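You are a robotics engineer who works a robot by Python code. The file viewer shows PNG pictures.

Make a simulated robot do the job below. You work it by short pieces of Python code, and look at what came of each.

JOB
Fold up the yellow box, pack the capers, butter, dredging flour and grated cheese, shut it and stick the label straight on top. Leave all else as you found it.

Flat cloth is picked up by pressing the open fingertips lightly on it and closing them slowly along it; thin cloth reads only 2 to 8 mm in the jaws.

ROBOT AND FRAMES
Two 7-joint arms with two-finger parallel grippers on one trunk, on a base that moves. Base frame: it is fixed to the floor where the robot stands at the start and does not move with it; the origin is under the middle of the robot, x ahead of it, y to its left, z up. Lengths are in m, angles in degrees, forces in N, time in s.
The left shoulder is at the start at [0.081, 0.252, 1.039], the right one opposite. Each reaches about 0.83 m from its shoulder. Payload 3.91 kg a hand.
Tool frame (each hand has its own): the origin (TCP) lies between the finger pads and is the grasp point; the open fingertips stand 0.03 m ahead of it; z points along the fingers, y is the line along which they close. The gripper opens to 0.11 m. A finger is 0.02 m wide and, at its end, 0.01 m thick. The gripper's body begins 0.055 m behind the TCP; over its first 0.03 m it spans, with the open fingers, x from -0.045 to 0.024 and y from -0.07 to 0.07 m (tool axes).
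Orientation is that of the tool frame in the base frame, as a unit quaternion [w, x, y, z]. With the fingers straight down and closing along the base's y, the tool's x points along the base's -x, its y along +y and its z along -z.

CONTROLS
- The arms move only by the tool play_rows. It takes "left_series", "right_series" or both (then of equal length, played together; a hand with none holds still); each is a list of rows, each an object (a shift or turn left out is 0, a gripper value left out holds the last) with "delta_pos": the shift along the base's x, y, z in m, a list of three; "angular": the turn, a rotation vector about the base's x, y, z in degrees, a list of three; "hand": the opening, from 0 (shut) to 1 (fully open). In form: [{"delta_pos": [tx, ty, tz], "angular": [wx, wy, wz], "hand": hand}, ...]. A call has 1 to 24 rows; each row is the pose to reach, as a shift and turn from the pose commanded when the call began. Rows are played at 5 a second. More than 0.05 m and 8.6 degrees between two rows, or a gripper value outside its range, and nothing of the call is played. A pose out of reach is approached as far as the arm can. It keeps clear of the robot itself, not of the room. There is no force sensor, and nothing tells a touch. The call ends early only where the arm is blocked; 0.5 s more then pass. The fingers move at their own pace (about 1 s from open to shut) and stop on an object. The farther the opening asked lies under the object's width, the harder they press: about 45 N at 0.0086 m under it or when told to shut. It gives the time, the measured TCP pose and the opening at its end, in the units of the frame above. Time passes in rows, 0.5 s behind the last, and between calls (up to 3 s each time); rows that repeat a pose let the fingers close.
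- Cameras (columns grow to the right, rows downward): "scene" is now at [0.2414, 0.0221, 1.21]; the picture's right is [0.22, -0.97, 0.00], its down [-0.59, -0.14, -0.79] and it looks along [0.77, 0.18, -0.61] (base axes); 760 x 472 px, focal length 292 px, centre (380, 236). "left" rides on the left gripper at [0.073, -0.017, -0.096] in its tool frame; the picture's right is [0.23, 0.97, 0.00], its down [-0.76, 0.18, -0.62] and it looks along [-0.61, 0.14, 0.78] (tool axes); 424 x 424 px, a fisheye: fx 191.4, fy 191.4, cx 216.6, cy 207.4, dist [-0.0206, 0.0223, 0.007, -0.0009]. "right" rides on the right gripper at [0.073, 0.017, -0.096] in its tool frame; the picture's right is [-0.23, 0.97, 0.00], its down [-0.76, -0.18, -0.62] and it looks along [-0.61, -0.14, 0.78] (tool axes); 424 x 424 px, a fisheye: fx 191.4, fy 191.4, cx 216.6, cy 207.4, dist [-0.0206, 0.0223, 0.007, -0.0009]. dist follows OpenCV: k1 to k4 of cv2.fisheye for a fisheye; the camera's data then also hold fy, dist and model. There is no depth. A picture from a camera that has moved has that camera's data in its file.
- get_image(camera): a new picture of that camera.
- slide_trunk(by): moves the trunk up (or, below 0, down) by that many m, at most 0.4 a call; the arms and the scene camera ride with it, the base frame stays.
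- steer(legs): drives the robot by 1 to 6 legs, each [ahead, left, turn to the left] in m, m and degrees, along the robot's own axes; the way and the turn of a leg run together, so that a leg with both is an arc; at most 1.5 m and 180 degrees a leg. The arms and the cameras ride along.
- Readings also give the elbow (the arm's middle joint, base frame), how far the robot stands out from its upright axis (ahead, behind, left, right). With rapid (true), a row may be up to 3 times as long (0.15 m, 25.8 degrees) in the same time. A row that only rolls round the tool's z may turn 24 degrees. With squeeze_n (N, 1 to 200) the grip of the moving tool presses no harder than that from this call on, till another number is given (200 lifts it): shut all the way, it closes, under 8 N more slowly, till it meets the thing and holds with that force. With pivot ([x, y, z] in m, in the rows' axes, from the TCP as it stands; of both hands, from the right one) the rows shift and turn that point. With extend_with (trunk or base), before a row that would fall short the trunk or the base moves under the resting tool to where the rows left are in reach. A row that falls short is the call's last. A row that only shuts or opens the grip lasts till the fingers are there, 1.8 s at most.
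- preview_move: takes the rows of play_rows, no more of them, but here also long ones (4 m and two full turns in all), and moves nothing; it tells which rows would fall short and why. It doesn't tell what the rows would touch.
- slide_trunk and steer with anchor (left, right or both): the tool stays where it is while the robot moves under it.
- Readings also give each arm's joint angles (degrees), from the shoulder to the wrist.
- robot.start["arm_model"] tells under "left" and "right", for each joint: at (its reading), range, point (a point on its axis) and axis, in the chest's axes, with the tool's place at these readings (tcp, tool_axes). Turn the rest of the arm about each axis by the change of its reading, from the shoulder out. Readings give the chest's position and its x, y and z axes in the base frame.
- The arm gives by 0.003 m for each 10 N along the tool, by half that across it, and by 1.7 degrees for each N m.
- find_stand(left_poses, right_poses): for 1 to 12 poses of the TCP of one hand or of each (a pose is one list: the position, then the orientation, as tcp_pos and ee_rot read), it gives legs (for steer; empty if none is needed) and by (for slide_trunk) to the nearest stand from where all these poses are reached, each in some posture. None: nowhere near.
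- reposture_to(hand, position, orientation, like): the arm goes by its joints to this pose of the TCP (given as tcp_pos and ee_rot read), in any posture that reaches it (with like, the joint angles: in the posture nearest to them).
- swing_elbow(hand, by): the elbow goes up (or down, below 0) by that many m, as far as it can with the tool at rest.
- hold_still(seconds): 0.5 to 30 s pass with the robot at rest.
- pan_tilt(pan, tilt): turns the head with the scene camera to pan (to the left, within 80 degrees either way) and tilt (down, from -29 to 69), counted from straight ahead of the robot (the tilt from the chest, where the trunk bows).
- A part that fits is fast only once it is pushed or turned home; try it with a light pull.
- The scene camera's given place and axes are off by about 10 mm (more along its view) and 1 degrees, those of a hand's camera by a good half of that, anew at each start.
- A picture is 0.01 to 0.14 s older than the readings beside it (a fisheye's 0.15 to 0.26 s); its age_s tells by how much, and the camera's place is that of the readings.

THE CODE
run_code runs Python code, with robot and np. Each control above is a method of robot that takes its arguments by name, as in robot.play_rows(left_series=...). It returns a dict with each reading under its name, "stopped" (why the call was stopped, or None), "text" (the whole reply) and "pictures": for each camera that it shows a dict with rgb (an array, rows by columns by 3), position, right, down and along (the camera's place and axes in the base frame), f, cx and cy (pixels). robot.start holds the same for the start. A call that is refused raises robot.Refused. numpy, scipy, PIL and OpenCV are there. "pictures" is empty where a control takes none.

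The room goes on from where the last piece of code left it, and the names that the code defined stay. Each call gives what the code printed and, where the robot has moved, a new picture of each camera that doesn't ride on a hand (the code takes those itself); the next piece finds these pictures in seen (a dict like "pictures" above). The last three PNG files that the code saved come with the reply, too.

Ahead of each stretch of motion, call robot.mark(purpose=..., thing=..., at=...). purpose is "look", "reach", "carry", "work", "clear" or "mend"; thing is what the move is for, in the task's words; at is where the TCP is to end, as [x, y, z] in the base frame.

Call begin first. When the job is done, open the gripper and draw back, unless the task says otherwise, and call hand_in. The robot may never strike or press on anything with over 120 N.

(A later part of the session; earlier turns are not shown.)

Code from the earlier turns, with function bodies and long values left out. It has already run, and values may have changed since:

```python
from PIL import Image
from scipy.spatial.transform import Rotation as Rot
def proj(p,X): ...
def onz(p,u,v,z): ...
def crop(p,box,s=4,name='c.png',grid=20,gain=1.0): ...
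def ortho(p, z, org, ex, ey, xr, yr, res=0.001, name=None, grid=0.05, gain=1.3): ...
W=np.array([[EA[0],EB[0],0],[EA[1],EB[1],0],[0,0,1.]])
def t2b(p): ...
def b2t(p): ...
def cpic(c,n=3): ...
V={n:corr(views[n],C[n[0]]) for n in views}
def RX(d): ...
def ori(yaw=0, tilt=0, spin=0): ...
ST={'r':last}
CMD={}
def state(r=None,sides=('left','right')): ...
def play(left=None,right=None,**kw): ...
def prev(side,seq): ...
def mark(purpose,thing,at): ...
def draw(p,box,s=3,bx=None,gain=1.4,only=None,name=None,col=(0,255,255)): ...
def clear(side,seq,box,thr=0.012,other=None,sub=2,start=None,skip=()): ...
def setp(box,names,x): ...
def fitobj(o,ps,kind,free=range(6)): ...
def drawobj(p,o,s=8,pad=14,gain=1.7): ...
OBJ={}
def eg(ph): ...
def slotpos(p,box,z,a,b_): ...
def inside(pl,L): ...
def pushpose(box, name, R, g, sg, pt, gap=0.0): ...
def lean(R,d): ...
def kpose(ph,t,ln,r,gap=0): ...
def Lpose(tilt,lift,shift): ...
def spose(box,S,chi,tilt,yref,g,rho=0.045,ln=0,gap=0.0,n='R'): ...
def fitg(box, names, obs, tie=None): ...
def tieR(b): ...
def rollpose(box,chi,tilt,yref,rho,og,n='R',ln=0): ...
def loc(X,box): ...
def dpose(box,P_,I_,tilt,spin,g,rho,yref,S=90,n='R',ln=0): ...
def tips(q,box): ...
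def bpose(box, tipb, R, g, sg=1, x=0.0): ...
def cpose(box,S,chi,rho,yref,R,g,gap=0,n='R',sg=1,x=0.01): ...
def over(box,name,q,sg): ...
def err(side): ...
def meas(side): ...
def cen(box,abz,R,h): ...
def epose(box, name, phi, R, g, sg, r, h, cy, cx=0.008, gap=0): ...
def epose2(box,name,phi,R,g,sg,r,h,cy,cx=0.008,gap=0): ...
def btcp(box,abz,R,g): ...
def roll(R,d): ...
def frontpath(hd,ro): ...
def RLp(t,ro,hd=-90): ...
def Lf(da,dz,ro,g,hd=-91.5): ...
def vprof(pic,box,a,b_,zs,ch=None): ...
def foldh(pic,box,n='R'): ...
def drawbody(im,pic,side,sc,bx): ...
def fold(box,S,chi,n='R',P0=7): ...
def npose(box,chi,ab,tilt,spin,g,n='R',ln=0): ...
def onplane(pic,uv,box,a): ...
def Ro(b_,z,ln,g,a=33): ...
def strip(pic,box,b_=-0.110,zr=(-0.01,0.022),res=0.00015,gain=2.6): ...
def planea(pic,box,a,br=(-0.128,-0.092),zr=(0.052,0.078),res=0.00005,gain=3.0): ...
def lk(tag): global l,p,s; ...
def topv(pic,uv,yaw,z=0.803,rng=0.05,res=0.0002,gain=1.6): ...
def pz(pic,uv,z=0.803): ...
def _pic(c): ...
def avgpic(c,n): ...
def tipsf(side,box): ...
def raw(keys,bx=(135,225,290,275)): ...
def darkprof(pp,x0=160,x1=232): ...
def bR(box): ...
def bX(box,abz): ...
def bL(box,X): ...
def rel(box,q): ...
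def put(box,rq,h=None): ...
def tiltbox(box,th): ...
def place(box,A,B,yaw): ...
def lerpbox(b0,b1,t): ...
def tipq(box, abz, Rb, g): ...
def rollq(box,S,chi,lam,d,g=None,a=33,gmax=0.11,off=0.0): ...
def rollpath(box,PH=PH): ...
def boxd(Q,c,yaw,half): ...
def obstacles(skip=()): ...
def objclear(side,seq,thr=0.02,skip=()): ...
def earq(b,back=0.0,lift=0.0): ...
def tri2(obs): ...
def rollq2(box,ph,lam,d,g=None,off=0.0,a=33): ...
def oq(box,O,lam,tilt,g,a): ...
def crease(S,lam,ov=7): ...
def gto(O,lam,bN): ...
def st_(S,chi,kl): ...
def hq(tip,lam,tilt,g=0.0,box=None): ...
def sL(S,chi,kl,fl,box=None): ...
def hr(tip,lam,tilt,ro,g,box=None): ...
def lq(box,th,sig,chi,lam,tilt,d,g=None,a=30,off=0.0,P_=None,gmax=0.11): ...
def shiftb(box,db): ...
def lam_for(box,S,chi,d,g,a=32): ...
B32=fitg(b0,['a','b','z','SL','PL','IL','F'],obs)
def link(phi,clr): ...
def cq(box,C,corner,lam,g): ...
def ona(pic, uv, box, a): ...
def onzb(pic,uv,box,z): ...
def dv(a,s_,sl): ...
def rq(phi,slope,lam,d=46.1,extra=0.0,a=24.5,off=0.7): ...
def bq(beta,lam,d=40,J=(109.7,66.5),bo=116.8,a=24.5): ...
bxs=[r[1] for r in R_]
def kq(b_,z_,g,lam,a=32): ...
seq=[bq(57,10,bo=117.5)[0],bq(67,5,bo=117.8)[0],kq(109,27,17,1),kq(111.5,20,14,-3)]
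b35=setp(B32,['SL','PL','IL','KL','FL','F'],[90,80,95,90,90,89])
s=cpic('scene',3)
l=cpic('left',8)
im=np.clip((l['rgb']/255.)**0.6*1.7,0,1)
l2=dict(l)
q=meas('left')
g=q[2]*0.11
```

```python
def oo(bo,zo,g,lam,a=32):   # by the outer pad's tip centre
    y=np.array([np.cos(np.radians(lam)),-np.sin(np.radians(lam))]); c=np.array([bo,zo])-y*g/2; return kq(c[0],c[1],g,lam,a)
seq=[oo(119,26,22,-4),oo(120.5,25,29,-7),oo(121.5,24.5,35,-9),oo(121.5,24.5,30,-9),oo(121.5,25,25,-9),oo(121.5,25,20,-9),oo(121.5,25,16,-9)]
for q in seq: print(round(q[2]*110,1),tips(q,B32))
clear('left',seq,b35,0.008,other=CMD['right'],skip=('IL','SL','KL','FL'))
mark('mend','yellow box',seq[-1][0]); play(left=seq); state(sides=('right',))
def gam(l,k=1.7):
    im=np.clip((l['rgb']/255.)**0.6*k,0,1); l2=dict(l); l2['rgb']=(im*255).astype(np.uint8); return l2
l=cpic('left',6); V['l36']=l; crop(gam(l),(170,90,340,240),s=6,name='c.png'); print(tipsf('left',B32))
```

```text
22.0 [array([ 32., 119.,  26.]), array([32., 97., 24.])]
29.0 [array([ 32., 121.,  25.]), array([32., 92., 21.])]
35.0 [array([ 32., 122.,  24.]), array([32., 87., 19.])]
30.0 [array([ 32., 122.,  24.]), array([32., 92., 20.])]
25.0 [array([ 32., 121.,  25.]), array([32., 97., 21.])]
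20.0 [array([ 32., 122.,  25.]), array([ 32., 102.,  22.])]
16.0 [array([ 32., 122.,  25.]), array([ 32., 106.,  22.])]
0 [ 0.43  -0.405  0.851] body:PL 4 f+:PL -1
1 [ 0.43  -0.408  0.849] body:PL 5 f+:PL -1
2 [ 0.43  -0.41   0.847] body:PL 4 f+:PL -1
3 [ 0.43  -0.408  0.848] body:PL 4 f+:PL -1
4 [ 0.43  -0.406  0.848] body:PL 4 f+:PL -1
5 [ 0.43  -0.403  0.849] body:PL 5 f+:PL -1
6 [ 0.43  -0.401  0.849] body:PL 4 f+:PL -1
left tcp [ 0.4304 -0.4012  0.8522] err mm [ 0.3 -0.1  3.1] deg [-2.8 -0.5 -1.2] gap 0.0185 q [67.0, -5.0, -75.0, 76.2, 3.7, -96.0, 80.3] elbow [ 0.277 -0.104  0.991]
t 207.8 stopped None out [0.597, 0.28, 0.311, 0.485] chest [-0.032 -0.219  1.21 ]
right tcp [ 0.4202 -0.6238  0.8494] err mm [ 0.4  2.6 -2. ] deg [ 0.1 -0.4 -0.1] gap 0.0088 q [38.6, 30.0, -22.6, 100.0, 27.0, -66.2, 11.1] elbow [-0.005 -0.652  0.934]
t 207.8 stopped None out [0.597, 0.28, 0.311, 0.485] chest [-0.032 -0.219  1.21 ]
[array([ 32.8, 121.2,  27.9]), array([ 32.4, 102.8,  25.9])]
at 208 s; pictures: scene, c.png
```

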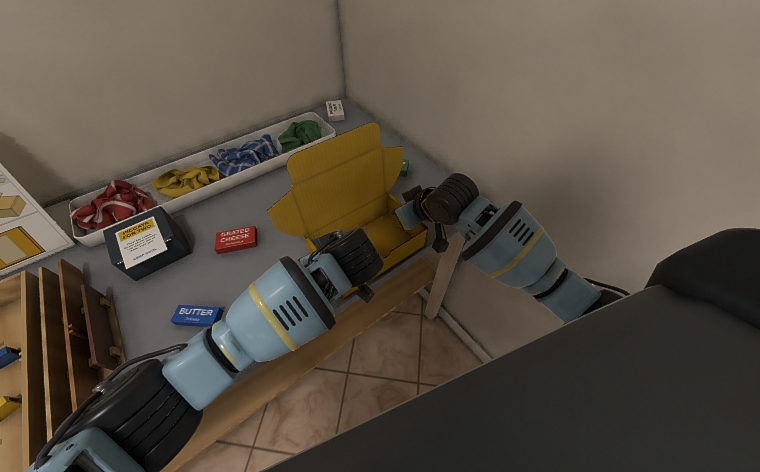

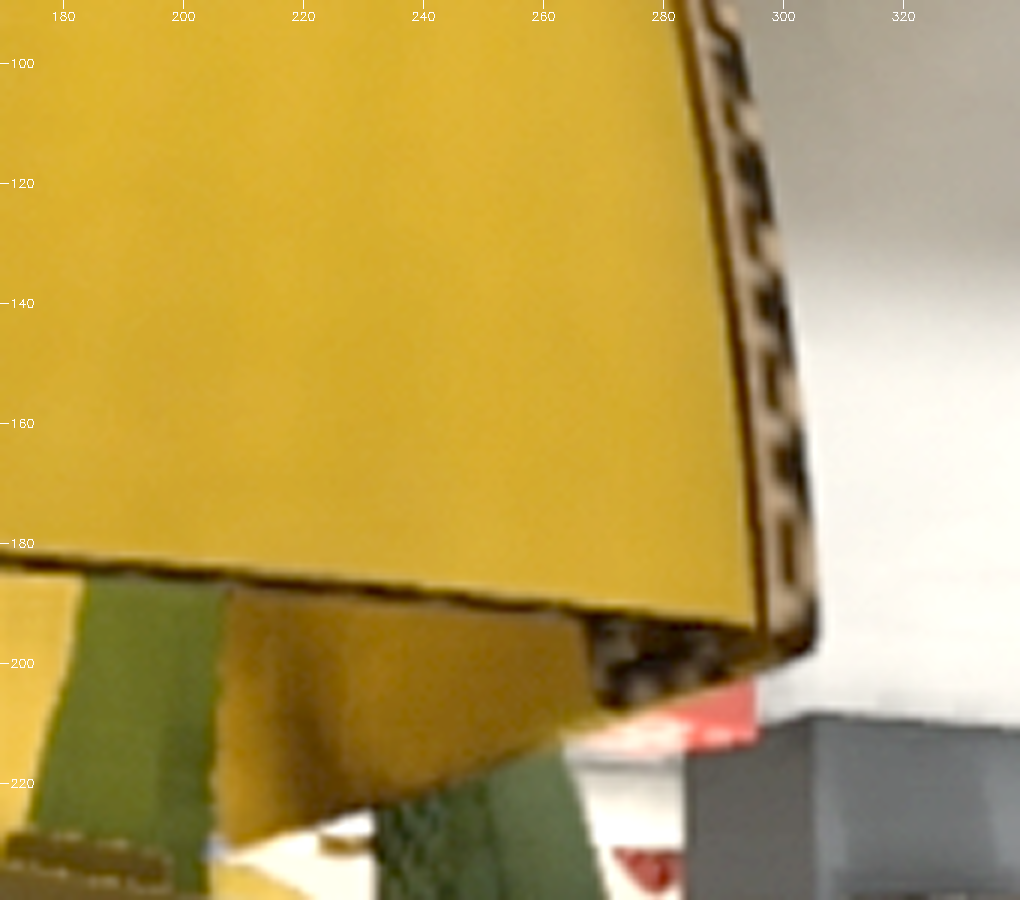

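```python
seq=[oo(122.5,25,12,-9),kq(116.5,19,13,-8),kq(117.5,12,15,-8),kq(119,6,16,-8),kq(120,5,16,-8)]
for q in seq: print(round(q[2]*110,1),tips(q,B32))
mark('work','yellow box',seq[-1][0]); play(left=seq); state(sides=('right',))
l=cpic('left',6); V['l37']=l; crop(gam(l),(170,110,340,260),s=6,name='c.png'); print(tipsf('left',B32))
```

```text
12.0 [array([ 32., 123.,  25.]), array([ 32., 111.,  23.])]
13.0 [array([ 32., 123.,  20.]), array([ 32., 110.,  18.])]
15.0 [array([ 32., 125.,  13.]), array([ 32., 110.,  11.])]
16.0 [array([ 32., 127.,   7.]), array([ 32., 111.,   5.])]
16.0 [array([ 32., 128.,   6.]), array([ 32., 112.,   4.])]
left tcp [ 0.4289 -0.3975  0.8415] err mm [-1.4 -3.2 11.1] deg [-2.2  0.2 -1.3] gap 0.0168 q [65.9, -4.4, -74.6, 75.9, 3.7, -94.7, 80.1] elbow [ 0.275 -0.099  0.986]
t 209.1 stopped None out [0.596, 0.28, 0.311, 0.485] chest [-0.034 -0.218  1.211]
right tcp [ 0.42   -0.6237  0.8494] err mm [ 0.2  2.7 -2. ] deg [ 0.3 -0.4 -0. ] gap 0.0088 q [38.5, 30.0, -22.6, 99.7, 27.1, -66.0, 10.9] elbow [-0.005 -0.652  0.934]
t 209.1 stopped None out [0.596, 0.28, 0.311, 0.485] chest [-0.034 -0.218  1.211]
[array([ 30.9, 123.8,  16.8]), array([ 30.5, 107.1,  15.1])]
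at 209 s; pictures: scene, c.png
```

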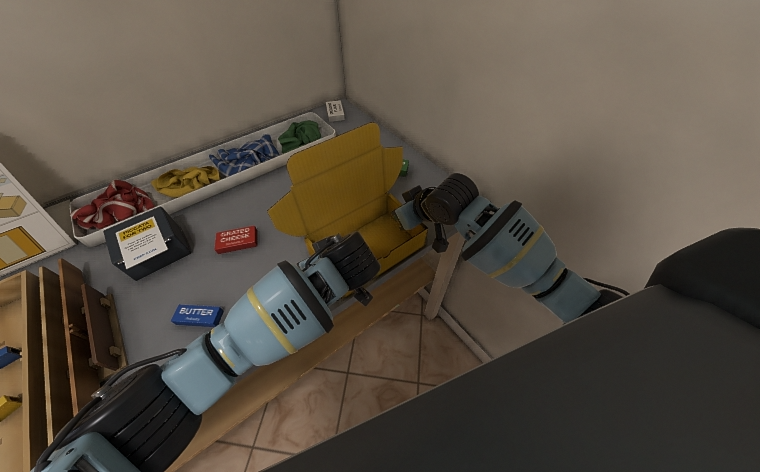

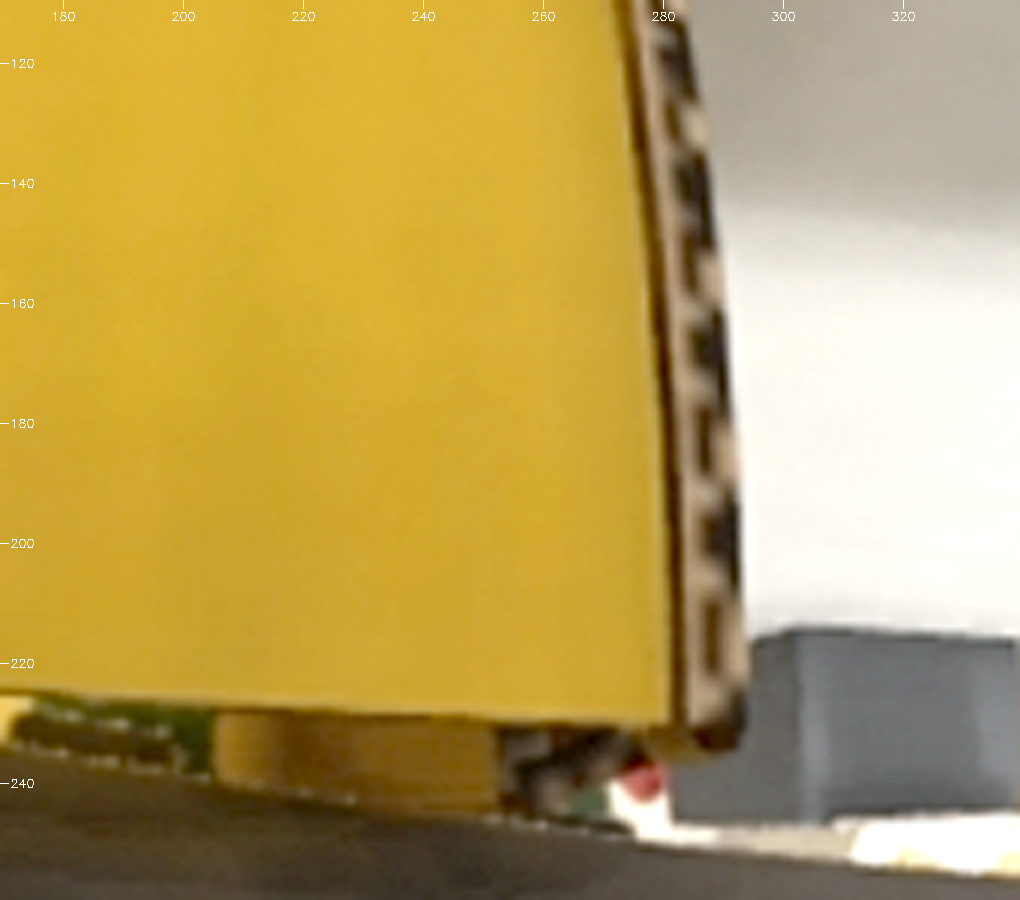

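```python
seq=[kq(121.5,1,16,-8),kq(124,-1.5,16,-9),kq(125,-2,16,-9)]
mark('work','yellow box',seq[-1][0]); play(left=seq); state(sides=('right',))
l=cpic('left',6); V['l38']=l; crop(gam(l),(170,110,340,260),s=6,name='c.png'); print(tipsf('left',B32))
```

```text
left tcp [ 0.4291 -0.3957  0.8377] err mm [-1.3 -6.  14.3] deg [-2.3  1.4 -0.9] gap 0.0171 q [66.4, -4.5, -75.3, 75.2, 5.2, -95.1, 80.4] elbow [ 0.278 -0.1    0.986]
t 210.2 stopped None out [0.596, 0.28, 0.311, 0.485] chest [-0.034 -0.219  1.211]
right tcp [ 0.4191 -0.6201  0.8502] err mm [-0.7  6.3 -1.2] deg [ 0.3 -0.4 -0. ] gap 0.0088 q [38.5, 30.0, -22.7, 99.9, 27.0, -66.2, 11.0] elbow [-0.005 -0.652  0.934]
t 210.2 stopped None out [0.596, 0.28, 0.311, 0.485] chest [-0.034 -0.219  1.211]
[array([ 30.6, 126.2,  12.7]), array([ 30.2, 109.2,  10.8])]
at 210 s; pictures: scene, c.png
```

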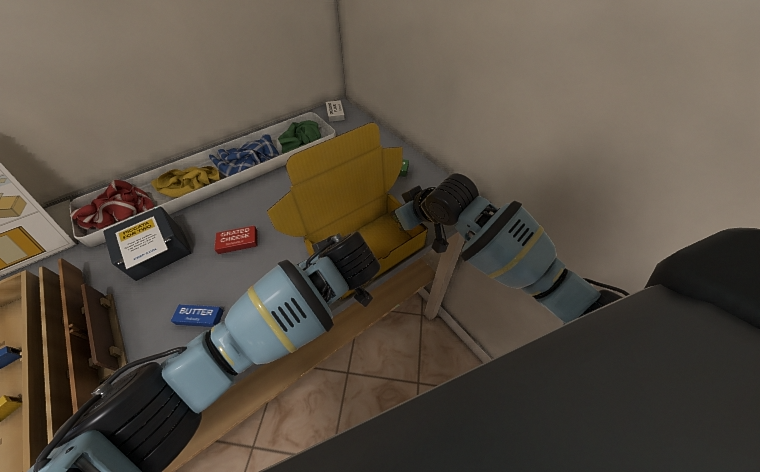

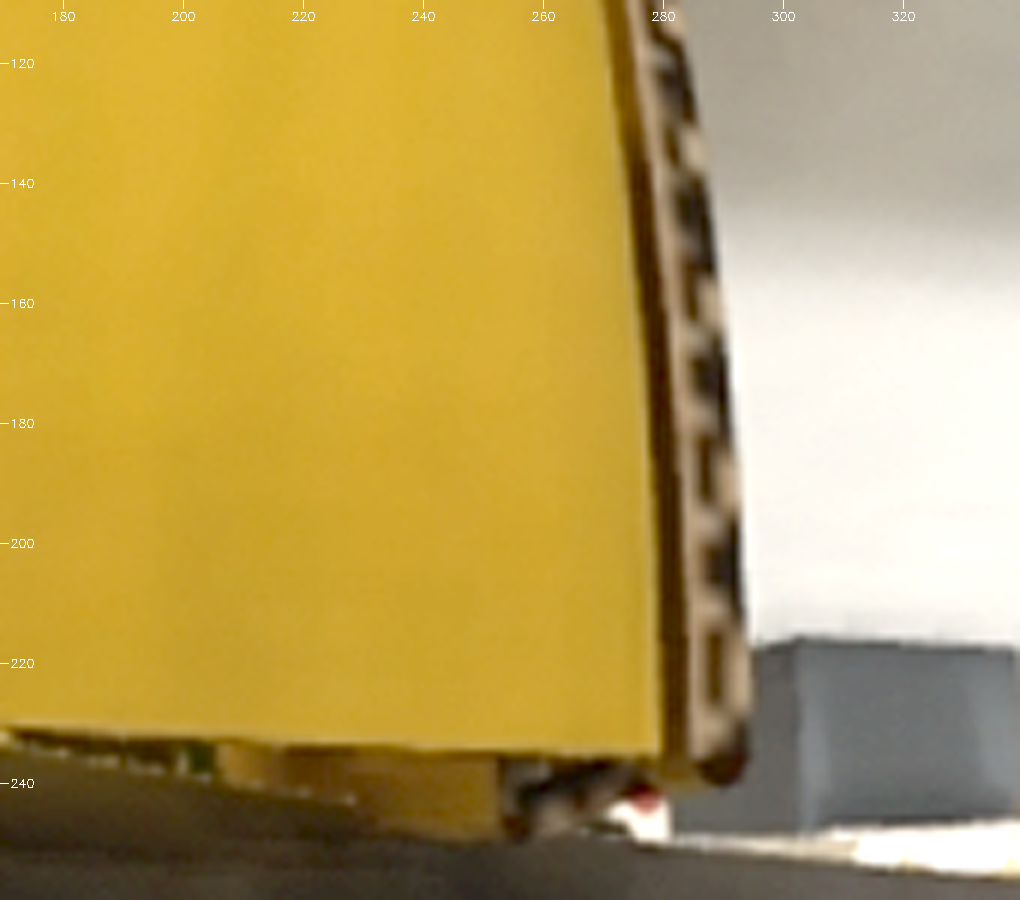

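```python
ims=[planea(V[k],B32,-0.064,br=(0.096,0.128),zr=(0.054,0.076),res=0.00006,gain=2.6) for k in ('l35','l36','l37','l38')]
Image.fromarray(np.vstack([np.hstack(ims[:2]),np.hstack(ims[2:])])).save('c.png')
p=cpic('right',6)
ims=[planea(k,B32,-0.064,br=(-0.130,-0.098),zr=(0.054,0.076),res=0.00006,gain=3.0) for k in (V['q16_r'],V['q17_r'],V['q18_r'],p)]
crop(gam(p),(130,150,260,240),s=7,name='c2.png')
ims=[crop(gam(V[k]),(120,170,260,270),s=4,name=None) for k in ('q16_r','q17_r','q18_r')]+[crop(gam(p),(120,170,260,270),s=4,name=None)]
Image.fromarray(np.vstack([np.hstack(ims[:2]),np.hstack(ims[2:])])).save('c3.png')
```

```text
at 210 s; pictures: c.png, c2.png, c3.png
```

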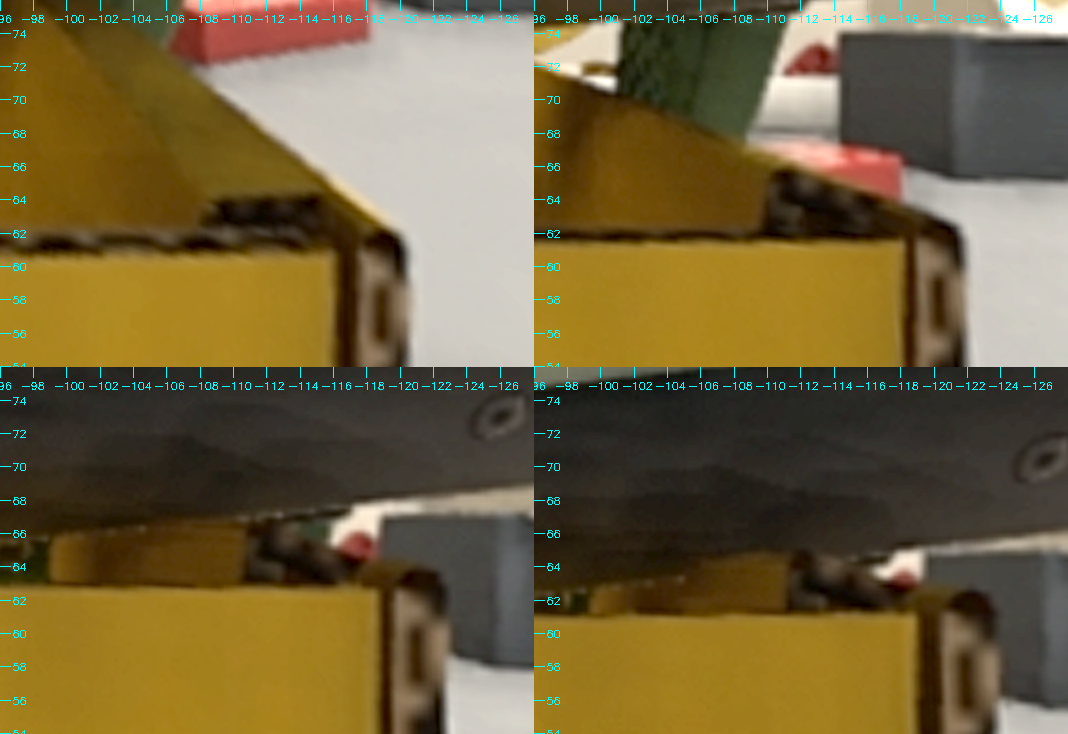

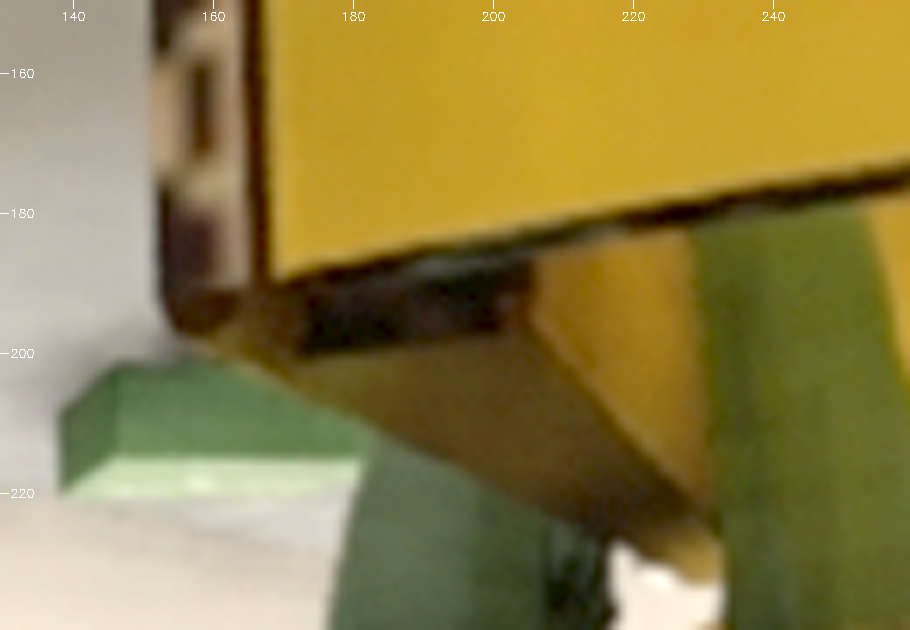

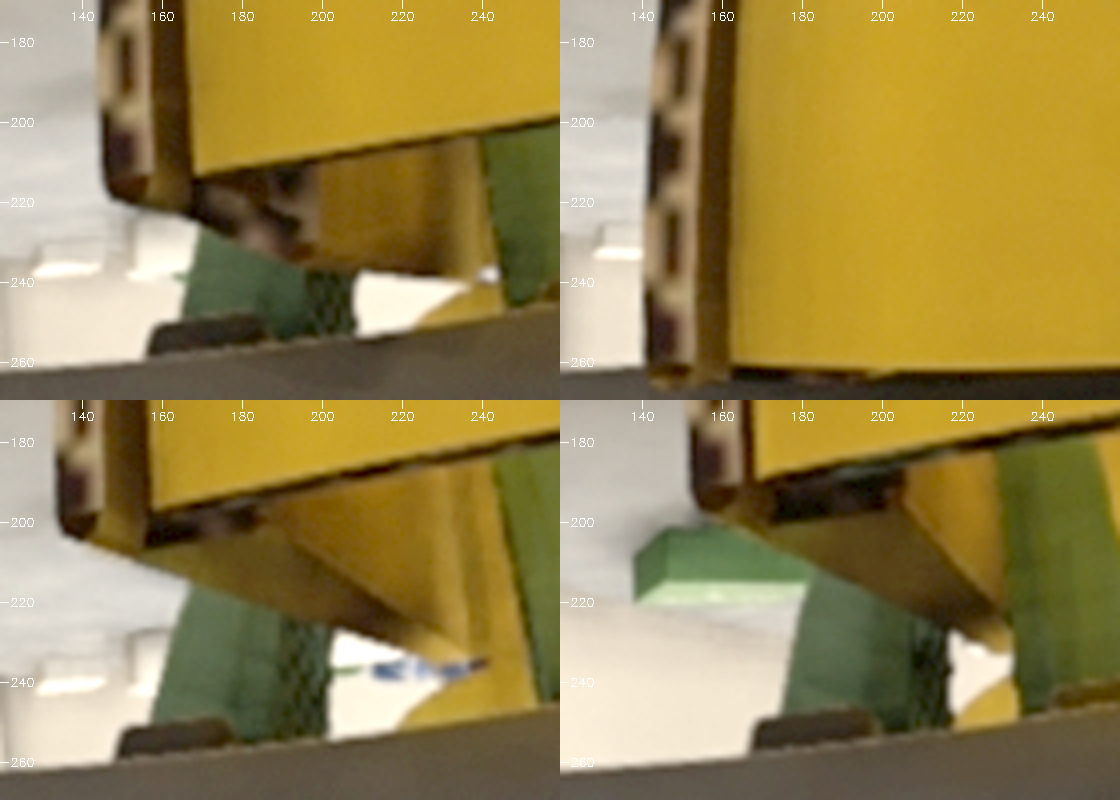

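```python
seq=[kq(124.5,-2,12,-9),kq(124,-2,9,-9),kq(124,-2,9,-9)]
mark('work','yellow box',seq[-1][0]); play(left=seq); state(sides=('right',))
l=cpic('left',6); V['l39']=l; print(tipsf('left',B32))
ims=[planea(V[k],B32,-0.064,br=(0.096,0.128),zr=(0.054,0.076),res=0.00006,gain=2.6) for k in ('l38','l39')]
Image.fromarray(np.hstack(ims)).save('c.png')
```

```text
left tcp [ 0.4272 -0.3981  0.8382] err mm [-3.2 -7.4 14.8] deg [-3.4  1.7 -0.9] gap 0.0128 q [66.2, -4.3, -74.9, 75.5, 5.3, -94.5, 80.7] elbow [ 0.278 -0.099  0.99 ]
t 211.1 stopped None out [0.596, 0.28, 0.311, 0.485] chest [-0.034 -0.219  1.211]
right tcp [ 0.4191 -0.62    0.8502] err mm [-0.7  6.5 -1.2] deg [ 0.3 -0.4 -0. ] gap 0.0088 q [38.5, 30.0, -22.7, 99.9, 27.0, -66.2, 11.0] elbow [-0.005 -0.652  0.934]
t 211.1 stopped None out [0.596, 0.28, 0.311, 0.485] chest [-0.034 -0.219  1.211]
[array([ 28.5, 121.3,  12.7]), array([ 28.3, 108.5,  11.5])]
at 211 s; pictures: scene, c.png
```

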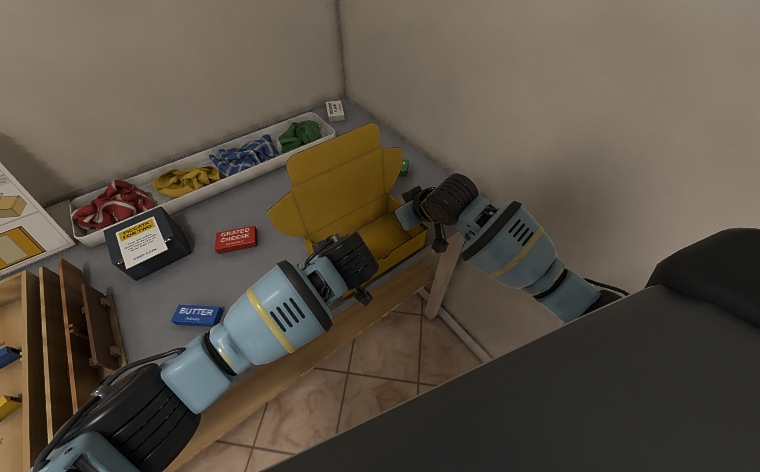

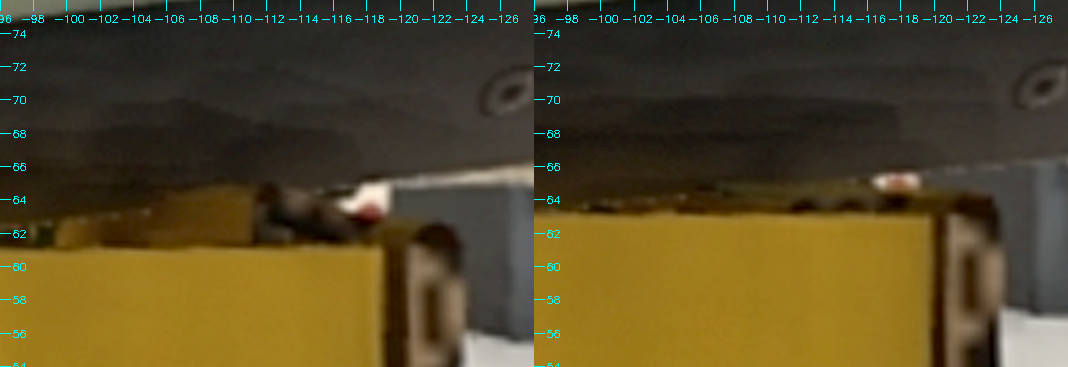

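```python
seq=[kq(120,8,16,-7),kq(116,22,28,-4),kq(114,42,40,0)]
mark('clear','yellow box',seq[-1][0]); play(left=seq); state(sides=('right',))
l=cpic('left',6); V['l40']=l; print(tipsf('left',B32))
crop(gam(l),(130,60,340,240),s=5,name='c.png')
p=cpic('right',3); s=cpic('scene',3); crop(s,(270,170,450,320),s=6,name='c2.png',gain=1.5)
```

```text
left tcp [ 0.4304 -0.3949  0.869 ] err mm [0.2 2.2 1.3] deg [-0.8 -0.2 -0.4] gap 0.0396 q [65.9, -1.3, -72.1, 83.6, 4.2, -95.1, 82.8] elbow [ 0.283 -0.082  0.982]
t 212.8 stopped None out [0.597, 0.28, 0.312, 0.486] chest [-0.032 -0.219  1.211]
right tcp [ 0.4196 -0.6246  0.8499] err mm [-0.2  1.8 -1.5] deg [ 0.  -0.4  0.2] gap 0.0088 q [38.6, 30.2, -22.5, 99.9, 27.1, -66.2, 10.9] elbow [-0.002 -0.653  0.938]
t 212.8 stopped None out [0.597, 0.28, 0.312, 0.486] chest [-0.032 -0.219  1.211]
[array([ 32.4, 135.5,  43.1]), array([32.1, 95.9, 43.7])]
at 213 s; pictures: scene, c.png, c2.png
```

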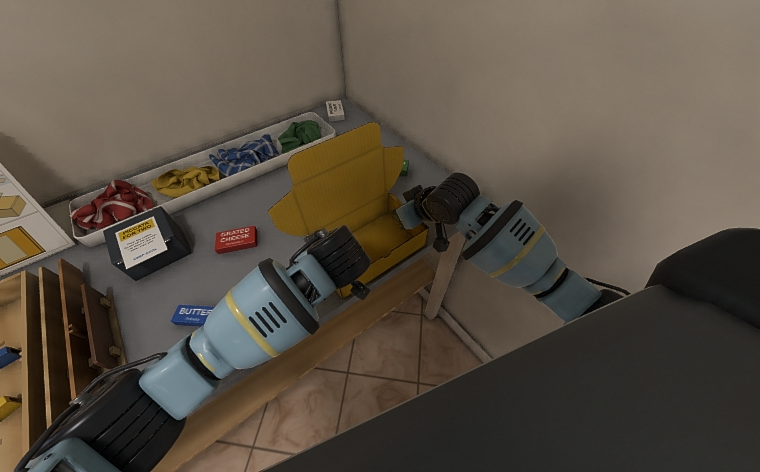

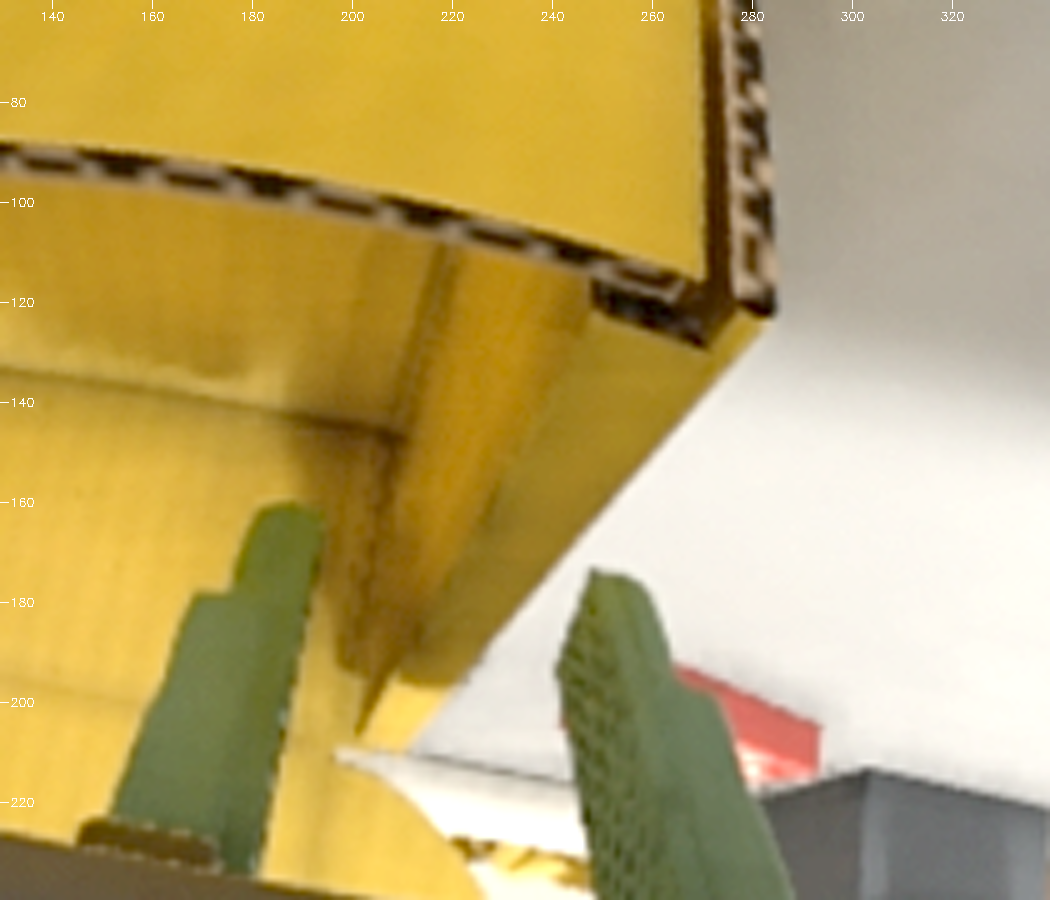

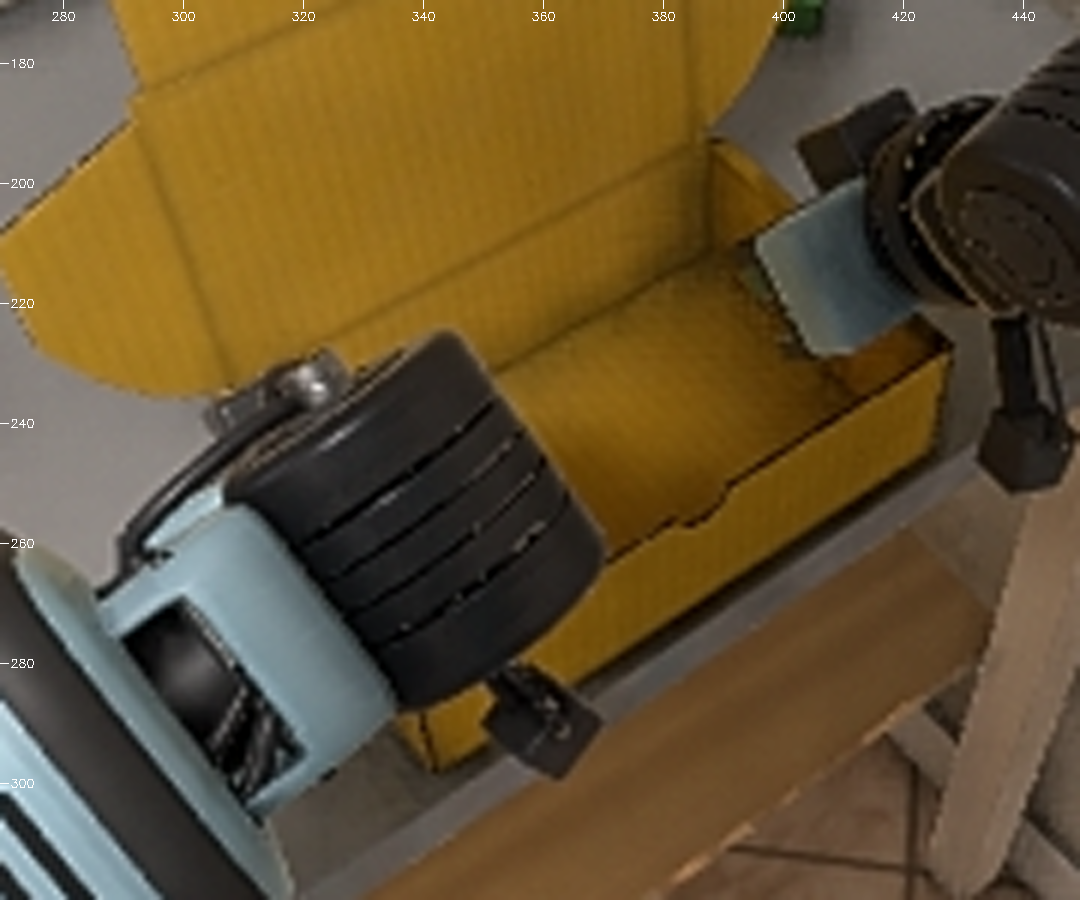

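```python
print(OBJ)
s=cpic('scene',10); V['s41']=s
crop(s,(300,80,370,140),s=14,name='c.png',gain=1.2,grid=10)
print([k for k in V])
```

```text
{'butter': array([ 0.4882, -0.1471, 48.564 ,  0.082 ,  0.0333,  0.0211]), 'cheese': array([ 0.6209, -0.2799, 67.3802,  0.0855,  0.0441,  0.0258])}
['s0', 's1', 's2', 'l0', 'r0', 'l2', 'r2', 's3', 'l3', 'r3', 'r4', 'rc', 'blk_s', 'blk_r', 'blk_l', 'sq_r', 'sq_s', 'p2_l', 'p3_l', 'p3_r', 'p3_s', 'cap_r', 'cap_s', 'pin_r', 'pin_s', 'pin_l', 'p4_r', 'p4_l', 'p4_s', 'q0_r', 'q0_l', 'q0_s', 'q1_r', 'q1_l', 'q2_r', 'q2_l', 'q3_r', 'q3_l', 'q4_r', 'q4_l', 'q5_r', 'q5_l', 'q6_r', 'q6_l', 'q7_r', 'q7_l', 'q8_r', 'q8_l', 'q9_r', 'q9_l', 'q10_r', 'q10_l', 'q11_r', 'q11_l', 'q12_r', 'q12_l', 'q13_r', 'q13_l', 'q14_r', 'q14_l', 'q15_r', 'q15_l', 'q16_r', 'q16_l', 'q17_r', 'q17_l', 'q18_r', 'q18_l', 'blk2_l', 'blk2_s', 'blk3_l', 'blk3_s', 'l34', 'l35', 'l36', 'l37', 'l38', 'l39', 'l40', 's41']
at 213 s; pictures: c.png
```

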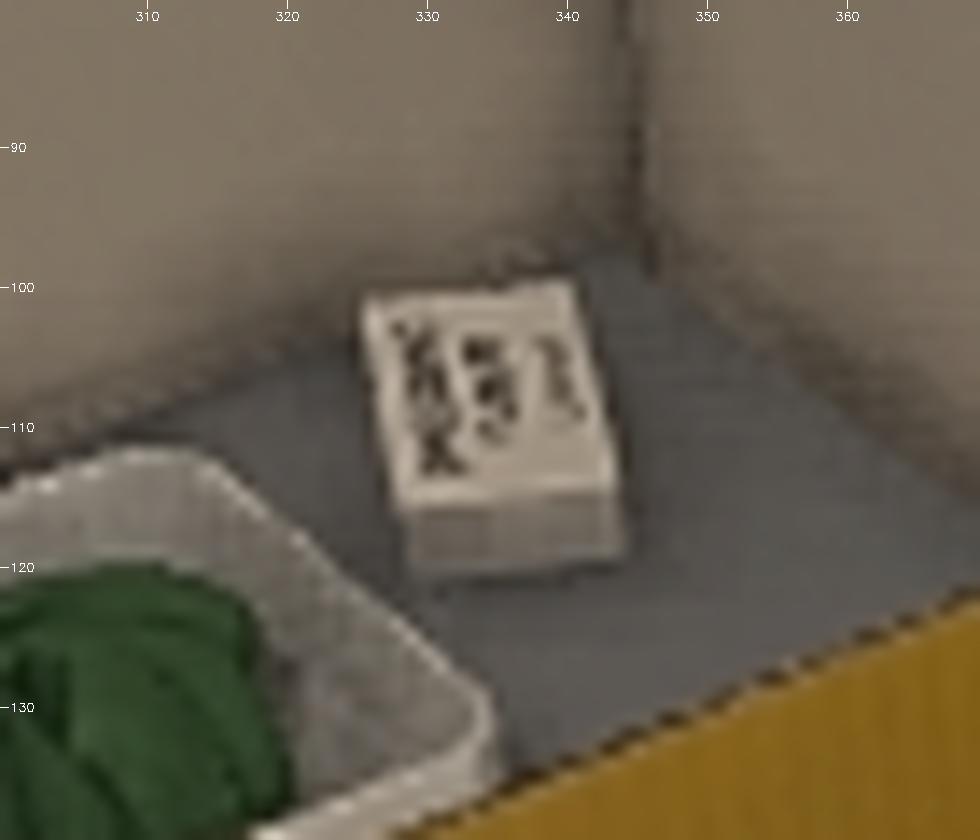

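```python
tb=lambda pic,uv,z: np.round(b2t(onz(pic,uv[0],uv[1],z)),4)
for uv in [(329,121),(344,119.5)]: print('bottom',tb(s,uv,0.80))
for h in (0.82,0.825,0.83):
    print(h,[tb(s,uv,h)[:2].tolist() for uv in [(328,115.5),(343.2,114),(340.2,99.5),(325.3,101)]])
print('corner',tb(s,(344.5,97.5),0.8),'rwall',tb(s,(369,117),0.8),'bwall',tb(s,(309,111),0.8))
for h in (0.84,0.85): print('tray',h,[tb(s,uv,h)[:2].tolist() for uv in [(313,111.5),(321,118),(334,129),(333,134),(318,139)]])
print('tray bottom',tb(s,(335,135),0.8))
ims=[crop(V[k],(0,0,V[k]['rgb'].shape[1],V[k]['rgb'].shape[0]),s=1,name=None,gain=1.6,grid=50) for k in ('cap_r','rc')]
Image.fromarray(np.hstack(ims)).save('c.png')
crop(V['cap_s'],(0,0,760,472),s=1.5,name='c2.png',gain=1.3,grid=50)
ortho(s,0.825,(0,0),W[:2,0],W[:2,1],(0.3,1.08),(-0.95,-0.45),res=0.0008,name='c3.png')
```

```text
bottom [ 0.9343 -0.73    0.8   ]
bottom [ 0.9099 -0.7764  0.8   ]
0.82 [[0.9354, -0.7299], [0.9111, -0.7763], [1.0, -0.8224], [1.0245, -0.7738]]
0.825 [[0.9276, -0.7259], [0.9035, -0.7718], [0.9916, -0.8175], [1.0159, -0.7694]]
0.83 [[0.9198, -0.7219], [0.8959, -0.7674], [0.9832, -0.8126], [1.0073, -0.765]]
corner [ 1.0361 -0.8631  0.8   ] rwall [ 0.8686 -0.8549  0.8   ] bwall [ 1.0349 -0.7078  0.8   ]
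tray 0.84 [[0.9565, -0.6873], [0.9054, -0.6877], [0.8256, -0.6871], [0.8047, -0.67], [0.8106, -0.6201]]
tray 0.85 [[0.9398, -0.6798], [0.8898, -0.6802], [0.8115, -0.6795], [0.7909, -0.6628], [0.7968, -0.6138]]
tray bottom [ 0.8506 -0.701   0.8   ]
at 213 s; pictures: c.png, c2.png, c3.png
```

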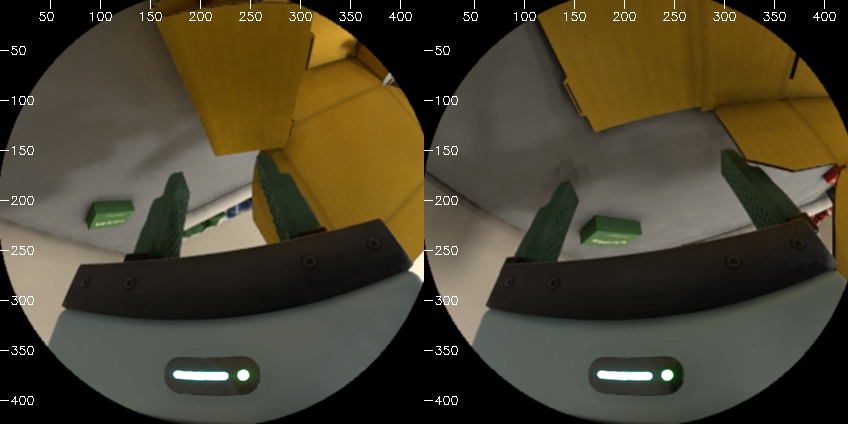

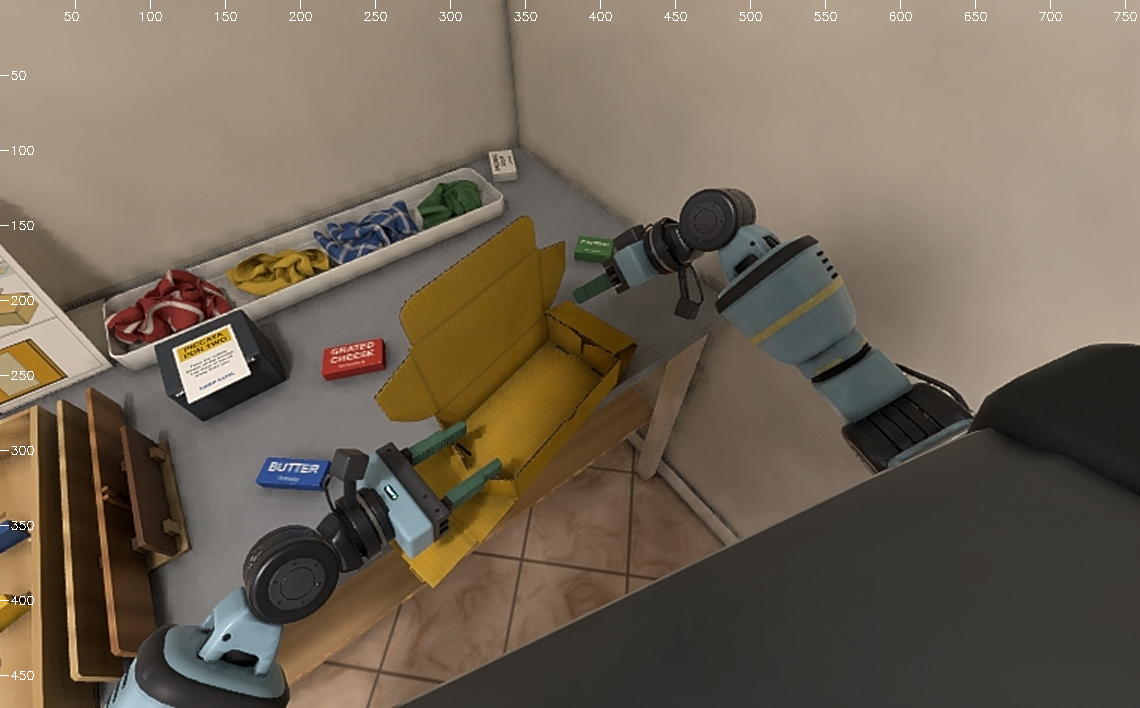

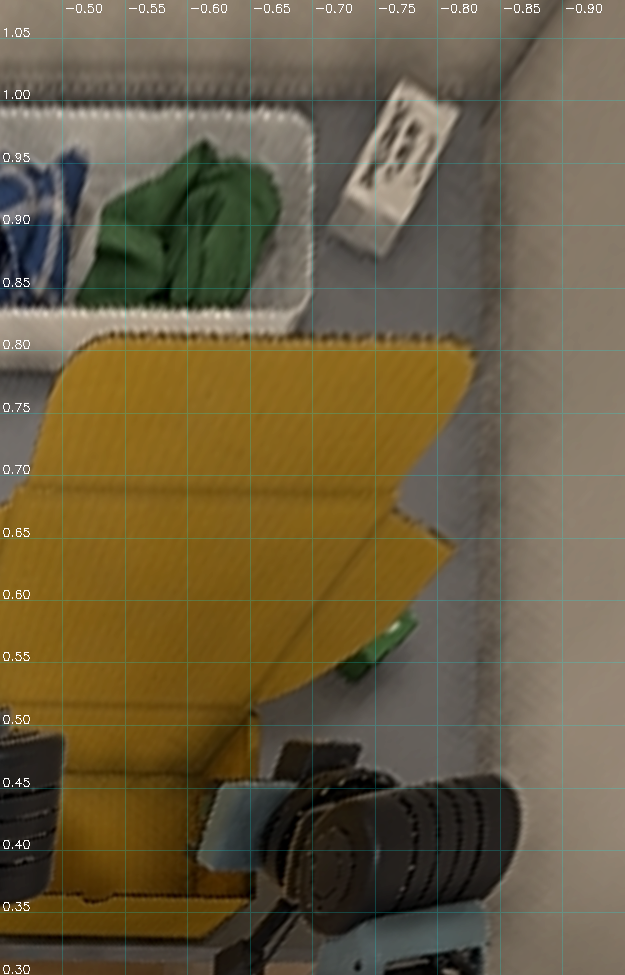

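```python
OBJ['flour']=np.array([0.968,-0.776,-27,0.100,0.052,0.021])
oc=fitobj([0.60,-0.745,45,0.07,0.05,0.025],[V['cap_r'],V['rc']],'green')
oc2=fitobj(oc,[V['cap_r'],V['rc'],p],'green')
Image.fromarray(np.vstack([np.hstack([drawobj(k,oc) for k in (V['cap_r'],V['rc'],V['cap_s'])]),np.hstack([drawobj(k,OBJ['flour']) for k in (V['s0'],V['s2'],V['s3'])])])).save('c.png')
OBJ['capers']=oc
def quat(R): q=Rot.from_matrix(W@R).as_quat(); return [float(q[3]),float(q[0]),float(q[1]),float(q[2])]
def pose7(P,R): return [float(v) for v in t2b(P)]+quat(R)
r=ST['r']; print(r['robot x, y, heading'])
for tilt in (35,45,55,65,75):
    R=ori(-27,tilt,0); P=np.array([0.955,-0.769,0.8+0.003+0.01*np.sin(np.radians(tilt))])-R[:,2]*0.03
    for side in ('right','left'):
        a=robot.find_stand(**{side+'_poses':[pose7(P,R)]}); print(tilt,side,a['text'][:300])
```

```text
green [ 0.598  -0.7492 40.8702  0.0669  0.0452  0.0201] 280.7
green [ 0.6011 -0.7506 42.0211  0.0672  0.0476  0.0177] 628.5
[0.1239, -0.1823, 33.2]
35 right legs: [[0.3, -0.075, 0.0], [0.0, 0.0, 30.0]]
by: -0.1
35 left legs: [[0.225, -0.225, 0.0], [0.0, 0.0, -60.0]]
by: -0.2
45 right legs: [[0.3, 0.0, 0.0], [0.0, 0.0, 30.0]]
by: -0.1
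45 left legs: [[0.225, -0.225, 0.0], [0.0, 0.0, -60.0]]
by: -0.1
55 right legs: [[0.3, -0.075, 0.0], [0.0, 0.0, 15.0]]
by: -0.2
55 left legs: [[0.3, -0.225, 0.0], [0.0, 0.0, -30.0]]
by: -0.1
65 right legs: [[0.3, -0.075, 0.0], [0.0, 0.0, 15.0]]
by: -0.2
65 left legs: [[0.3, -0.225, 0.0], [0.0, 0.0, -30.0]]
by: -0.1
75 right legs: [[0.3, -0.075, 0.0], [0.0, 0.0, 15.0]]
by: -0.2
75 left legs: [[0.3, -0.225, 0.0], [0.0, 0.0, -30.0]]
by: -0.1
at 213 s; pictures: scene, c.png
```

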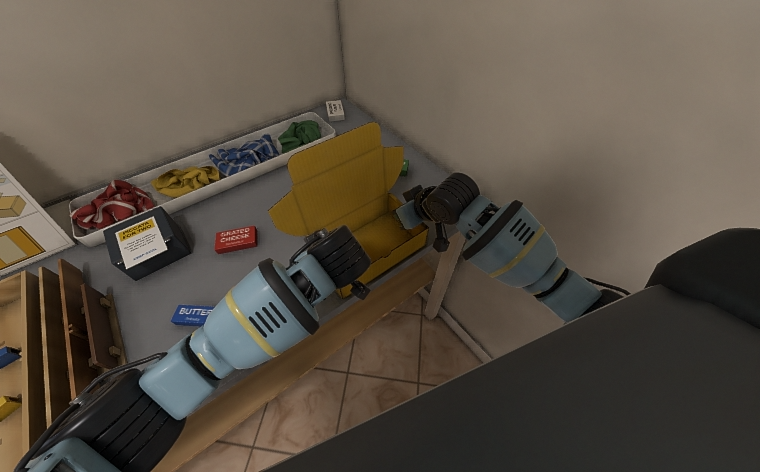

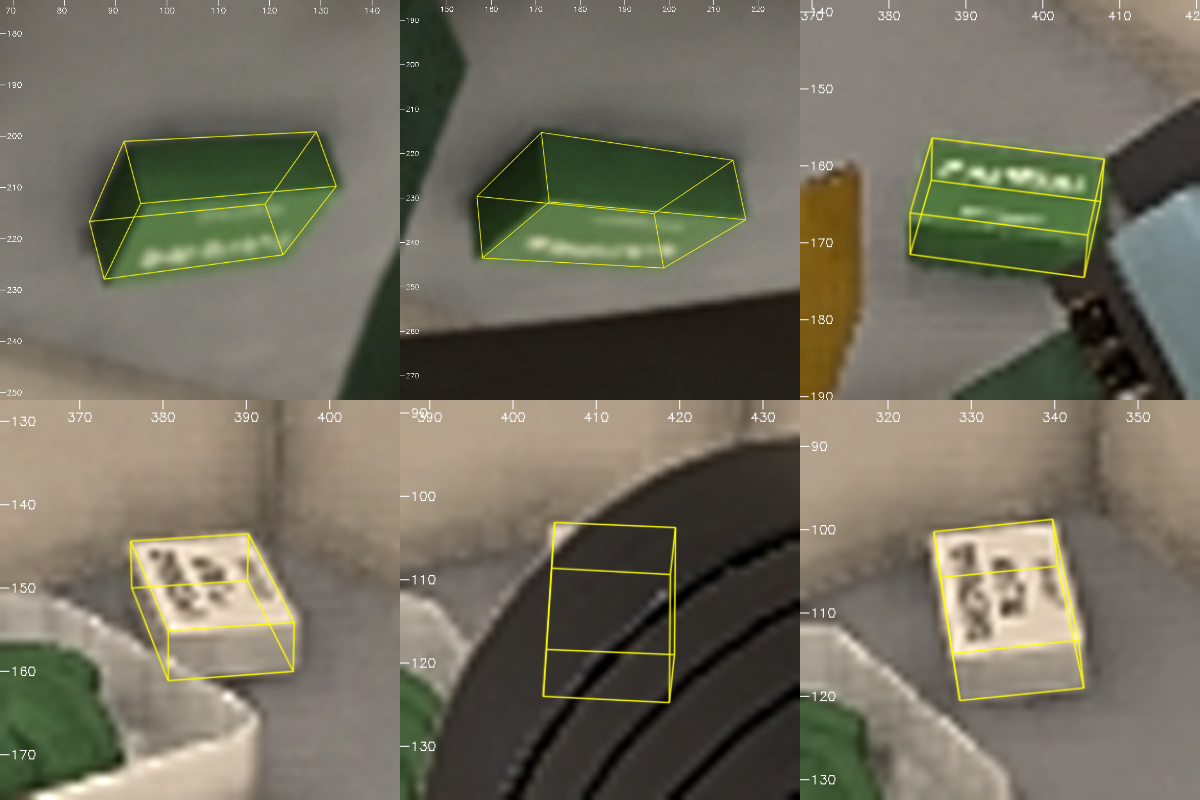

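```python
print(robot.start['text'][:2500])
print({k:v for k,v in ST['r'].items() if k not in ('text','pictures')})
def stand_tab(a):
    x,y,h=ST['r']['robot x, y, heading']
    for lg in a.get('legs') or []:
        hh=np.radians(h); x+=lg[0]*np.cos(hh)-lg[1]*np.sin(hh); y+=lg[0]*np.sin(hh)+lg[1]*np.cos(hh); h+=lg[2]
    return np.round(b2t([x,y,0])[:2],3),round(h-48.6,1),a.get('by')
for A in (0.9,1.0,1.1,1.2,1.3,1.5):
    a=robot.find_stand(right_poses=[pose7([A,-0.3,0.9],ori(0,30,0))]); print(A,stand_tab(a),a['text'][:80].replace('\n',' '))
for tilt in (15,25,30):
    R=ori(-27,tilt,0); P=np.array([0.960,-0.772,0.81])-R[:,2]*0.03
    a=robot.find_stand(right_poses=[pose7(P,R)]); print(tilt,stand_tab(a))
```

```text
t: 0.0
left_tcp_pos: [0.4042, 0.1528, 0.9889]
left_ee_rot: [0.0, 0.0, 1.0, 0.0]
left_finger_gap: 0.11
left_joint angles: [121.1, 35.8, -60.1, 121.3, 103.9, -115.2, 88.1]
left_elbow: [0.3658, 0.4285, 1.0402]
right_tcp_pos: [0.3269, -0.1626, 1.0245]
right_ee_rot: [0.0, 0.0, 1.0, 0.0]
right_finger_gap: 0.11
right_joint angles: [126.7, 37.3, -54.3, 132.1, 119.0, -115.1, 102.1]
right_elbow: [0.3581, -0.4337, 1.071]
trunk travel left (down, up): [-0.3, 0.214]
robot x, y, heading: [0.0003, 0.0021, -0.3]
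stands out: [0.457, 0.316, 0.501, 0.511]
chest position: [0.0651, -0.0001, 1.0492]
chest axes: [[0.8328, 0.0, -0.5536], [0.0, 1.0, 0.0], [0.5536, 0.0, 0.8328]]
head pan, tilt: [12.9, 37.4]
{'stopped': None, 't': 212.8, 'left_tcp_pos': [0.5809, 0.0617, 0.869], 'left_ee_rot': [0.318, -0.376, 0.861, 0.131], 'left_finger_gap': 0.0396, 'left_joint angles': [65.9, -1.3, -72.1, 83.6, 4.2, -95.1, 82.8], 'left_elbow': [0.2487, 0.1584, 0.982], 'right_tcp_pos': [0.746, -0.0983, 0.8499], 'right_ee_rot': [0.321, -0.384, 0.856, 0.128], 'right_finger_gap': 0.0088, 'right_joint angles': [38.6, 30.2, -22.5, 99.9, 27.1, -66.2, 10.9], 'right_elbow': [0.4886, -0.4331, 0.9381], "left joints allow a turn about the tool's z of": [300.0, -100.0], 'trunk travel left (down, up)': [-0.461, 0.054], 'robot x, y, heading': [0.1239, -0.1823, 33.2], 'stands out': [0.597, 0.28, 0.312, 0.486], 'chest position': [0.1436, -0.1688, 1.2113], 'chest axes': [[0.7935, 0.5156, -0.3233], [-0.5448, 0.8386, 0.0], [0.2711, 0.1761, 0.9463]], 'head pan, tilt': [-21.9, 51.9]}
0.9 (array([ 0.254, -0.221]), -0.4, -0.1) legs: [[0.3, 0.075, 0.0], [0.0, 0.0, 15.0]] by: -0.1
1.0 (array([ 0.202, -0.129]), 44.6, 0.0) legs: [[0.225, 0.15, 0.0], [0.0, 0.0, 60.0]] by: 0.0
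1.1 (array([ 0.182, -0.201]), 44.6, -0.1) legs: [[0.225, 0.075, 0.0], [0.0, 0.0, 60.0]] by: -0.1
1.2 (array([-0.055, -0.213]), -15.4, None) legs: None by: None
1.3 (array([-0.055, -0.213]), -15.4, None) legs: None by: None
1.5 (array([-0.055, -0.213]), -15.4, None) legs: None by: None
15 (array([ 0.215, -0.365]), 14.6, -0.1)
25 (array([ 0.215, -0.365]), 14.6, -0.1)
30 (array([ 0.215, -0.365]), 14.6, -0.1)
at 213 s; pictures: scene
```

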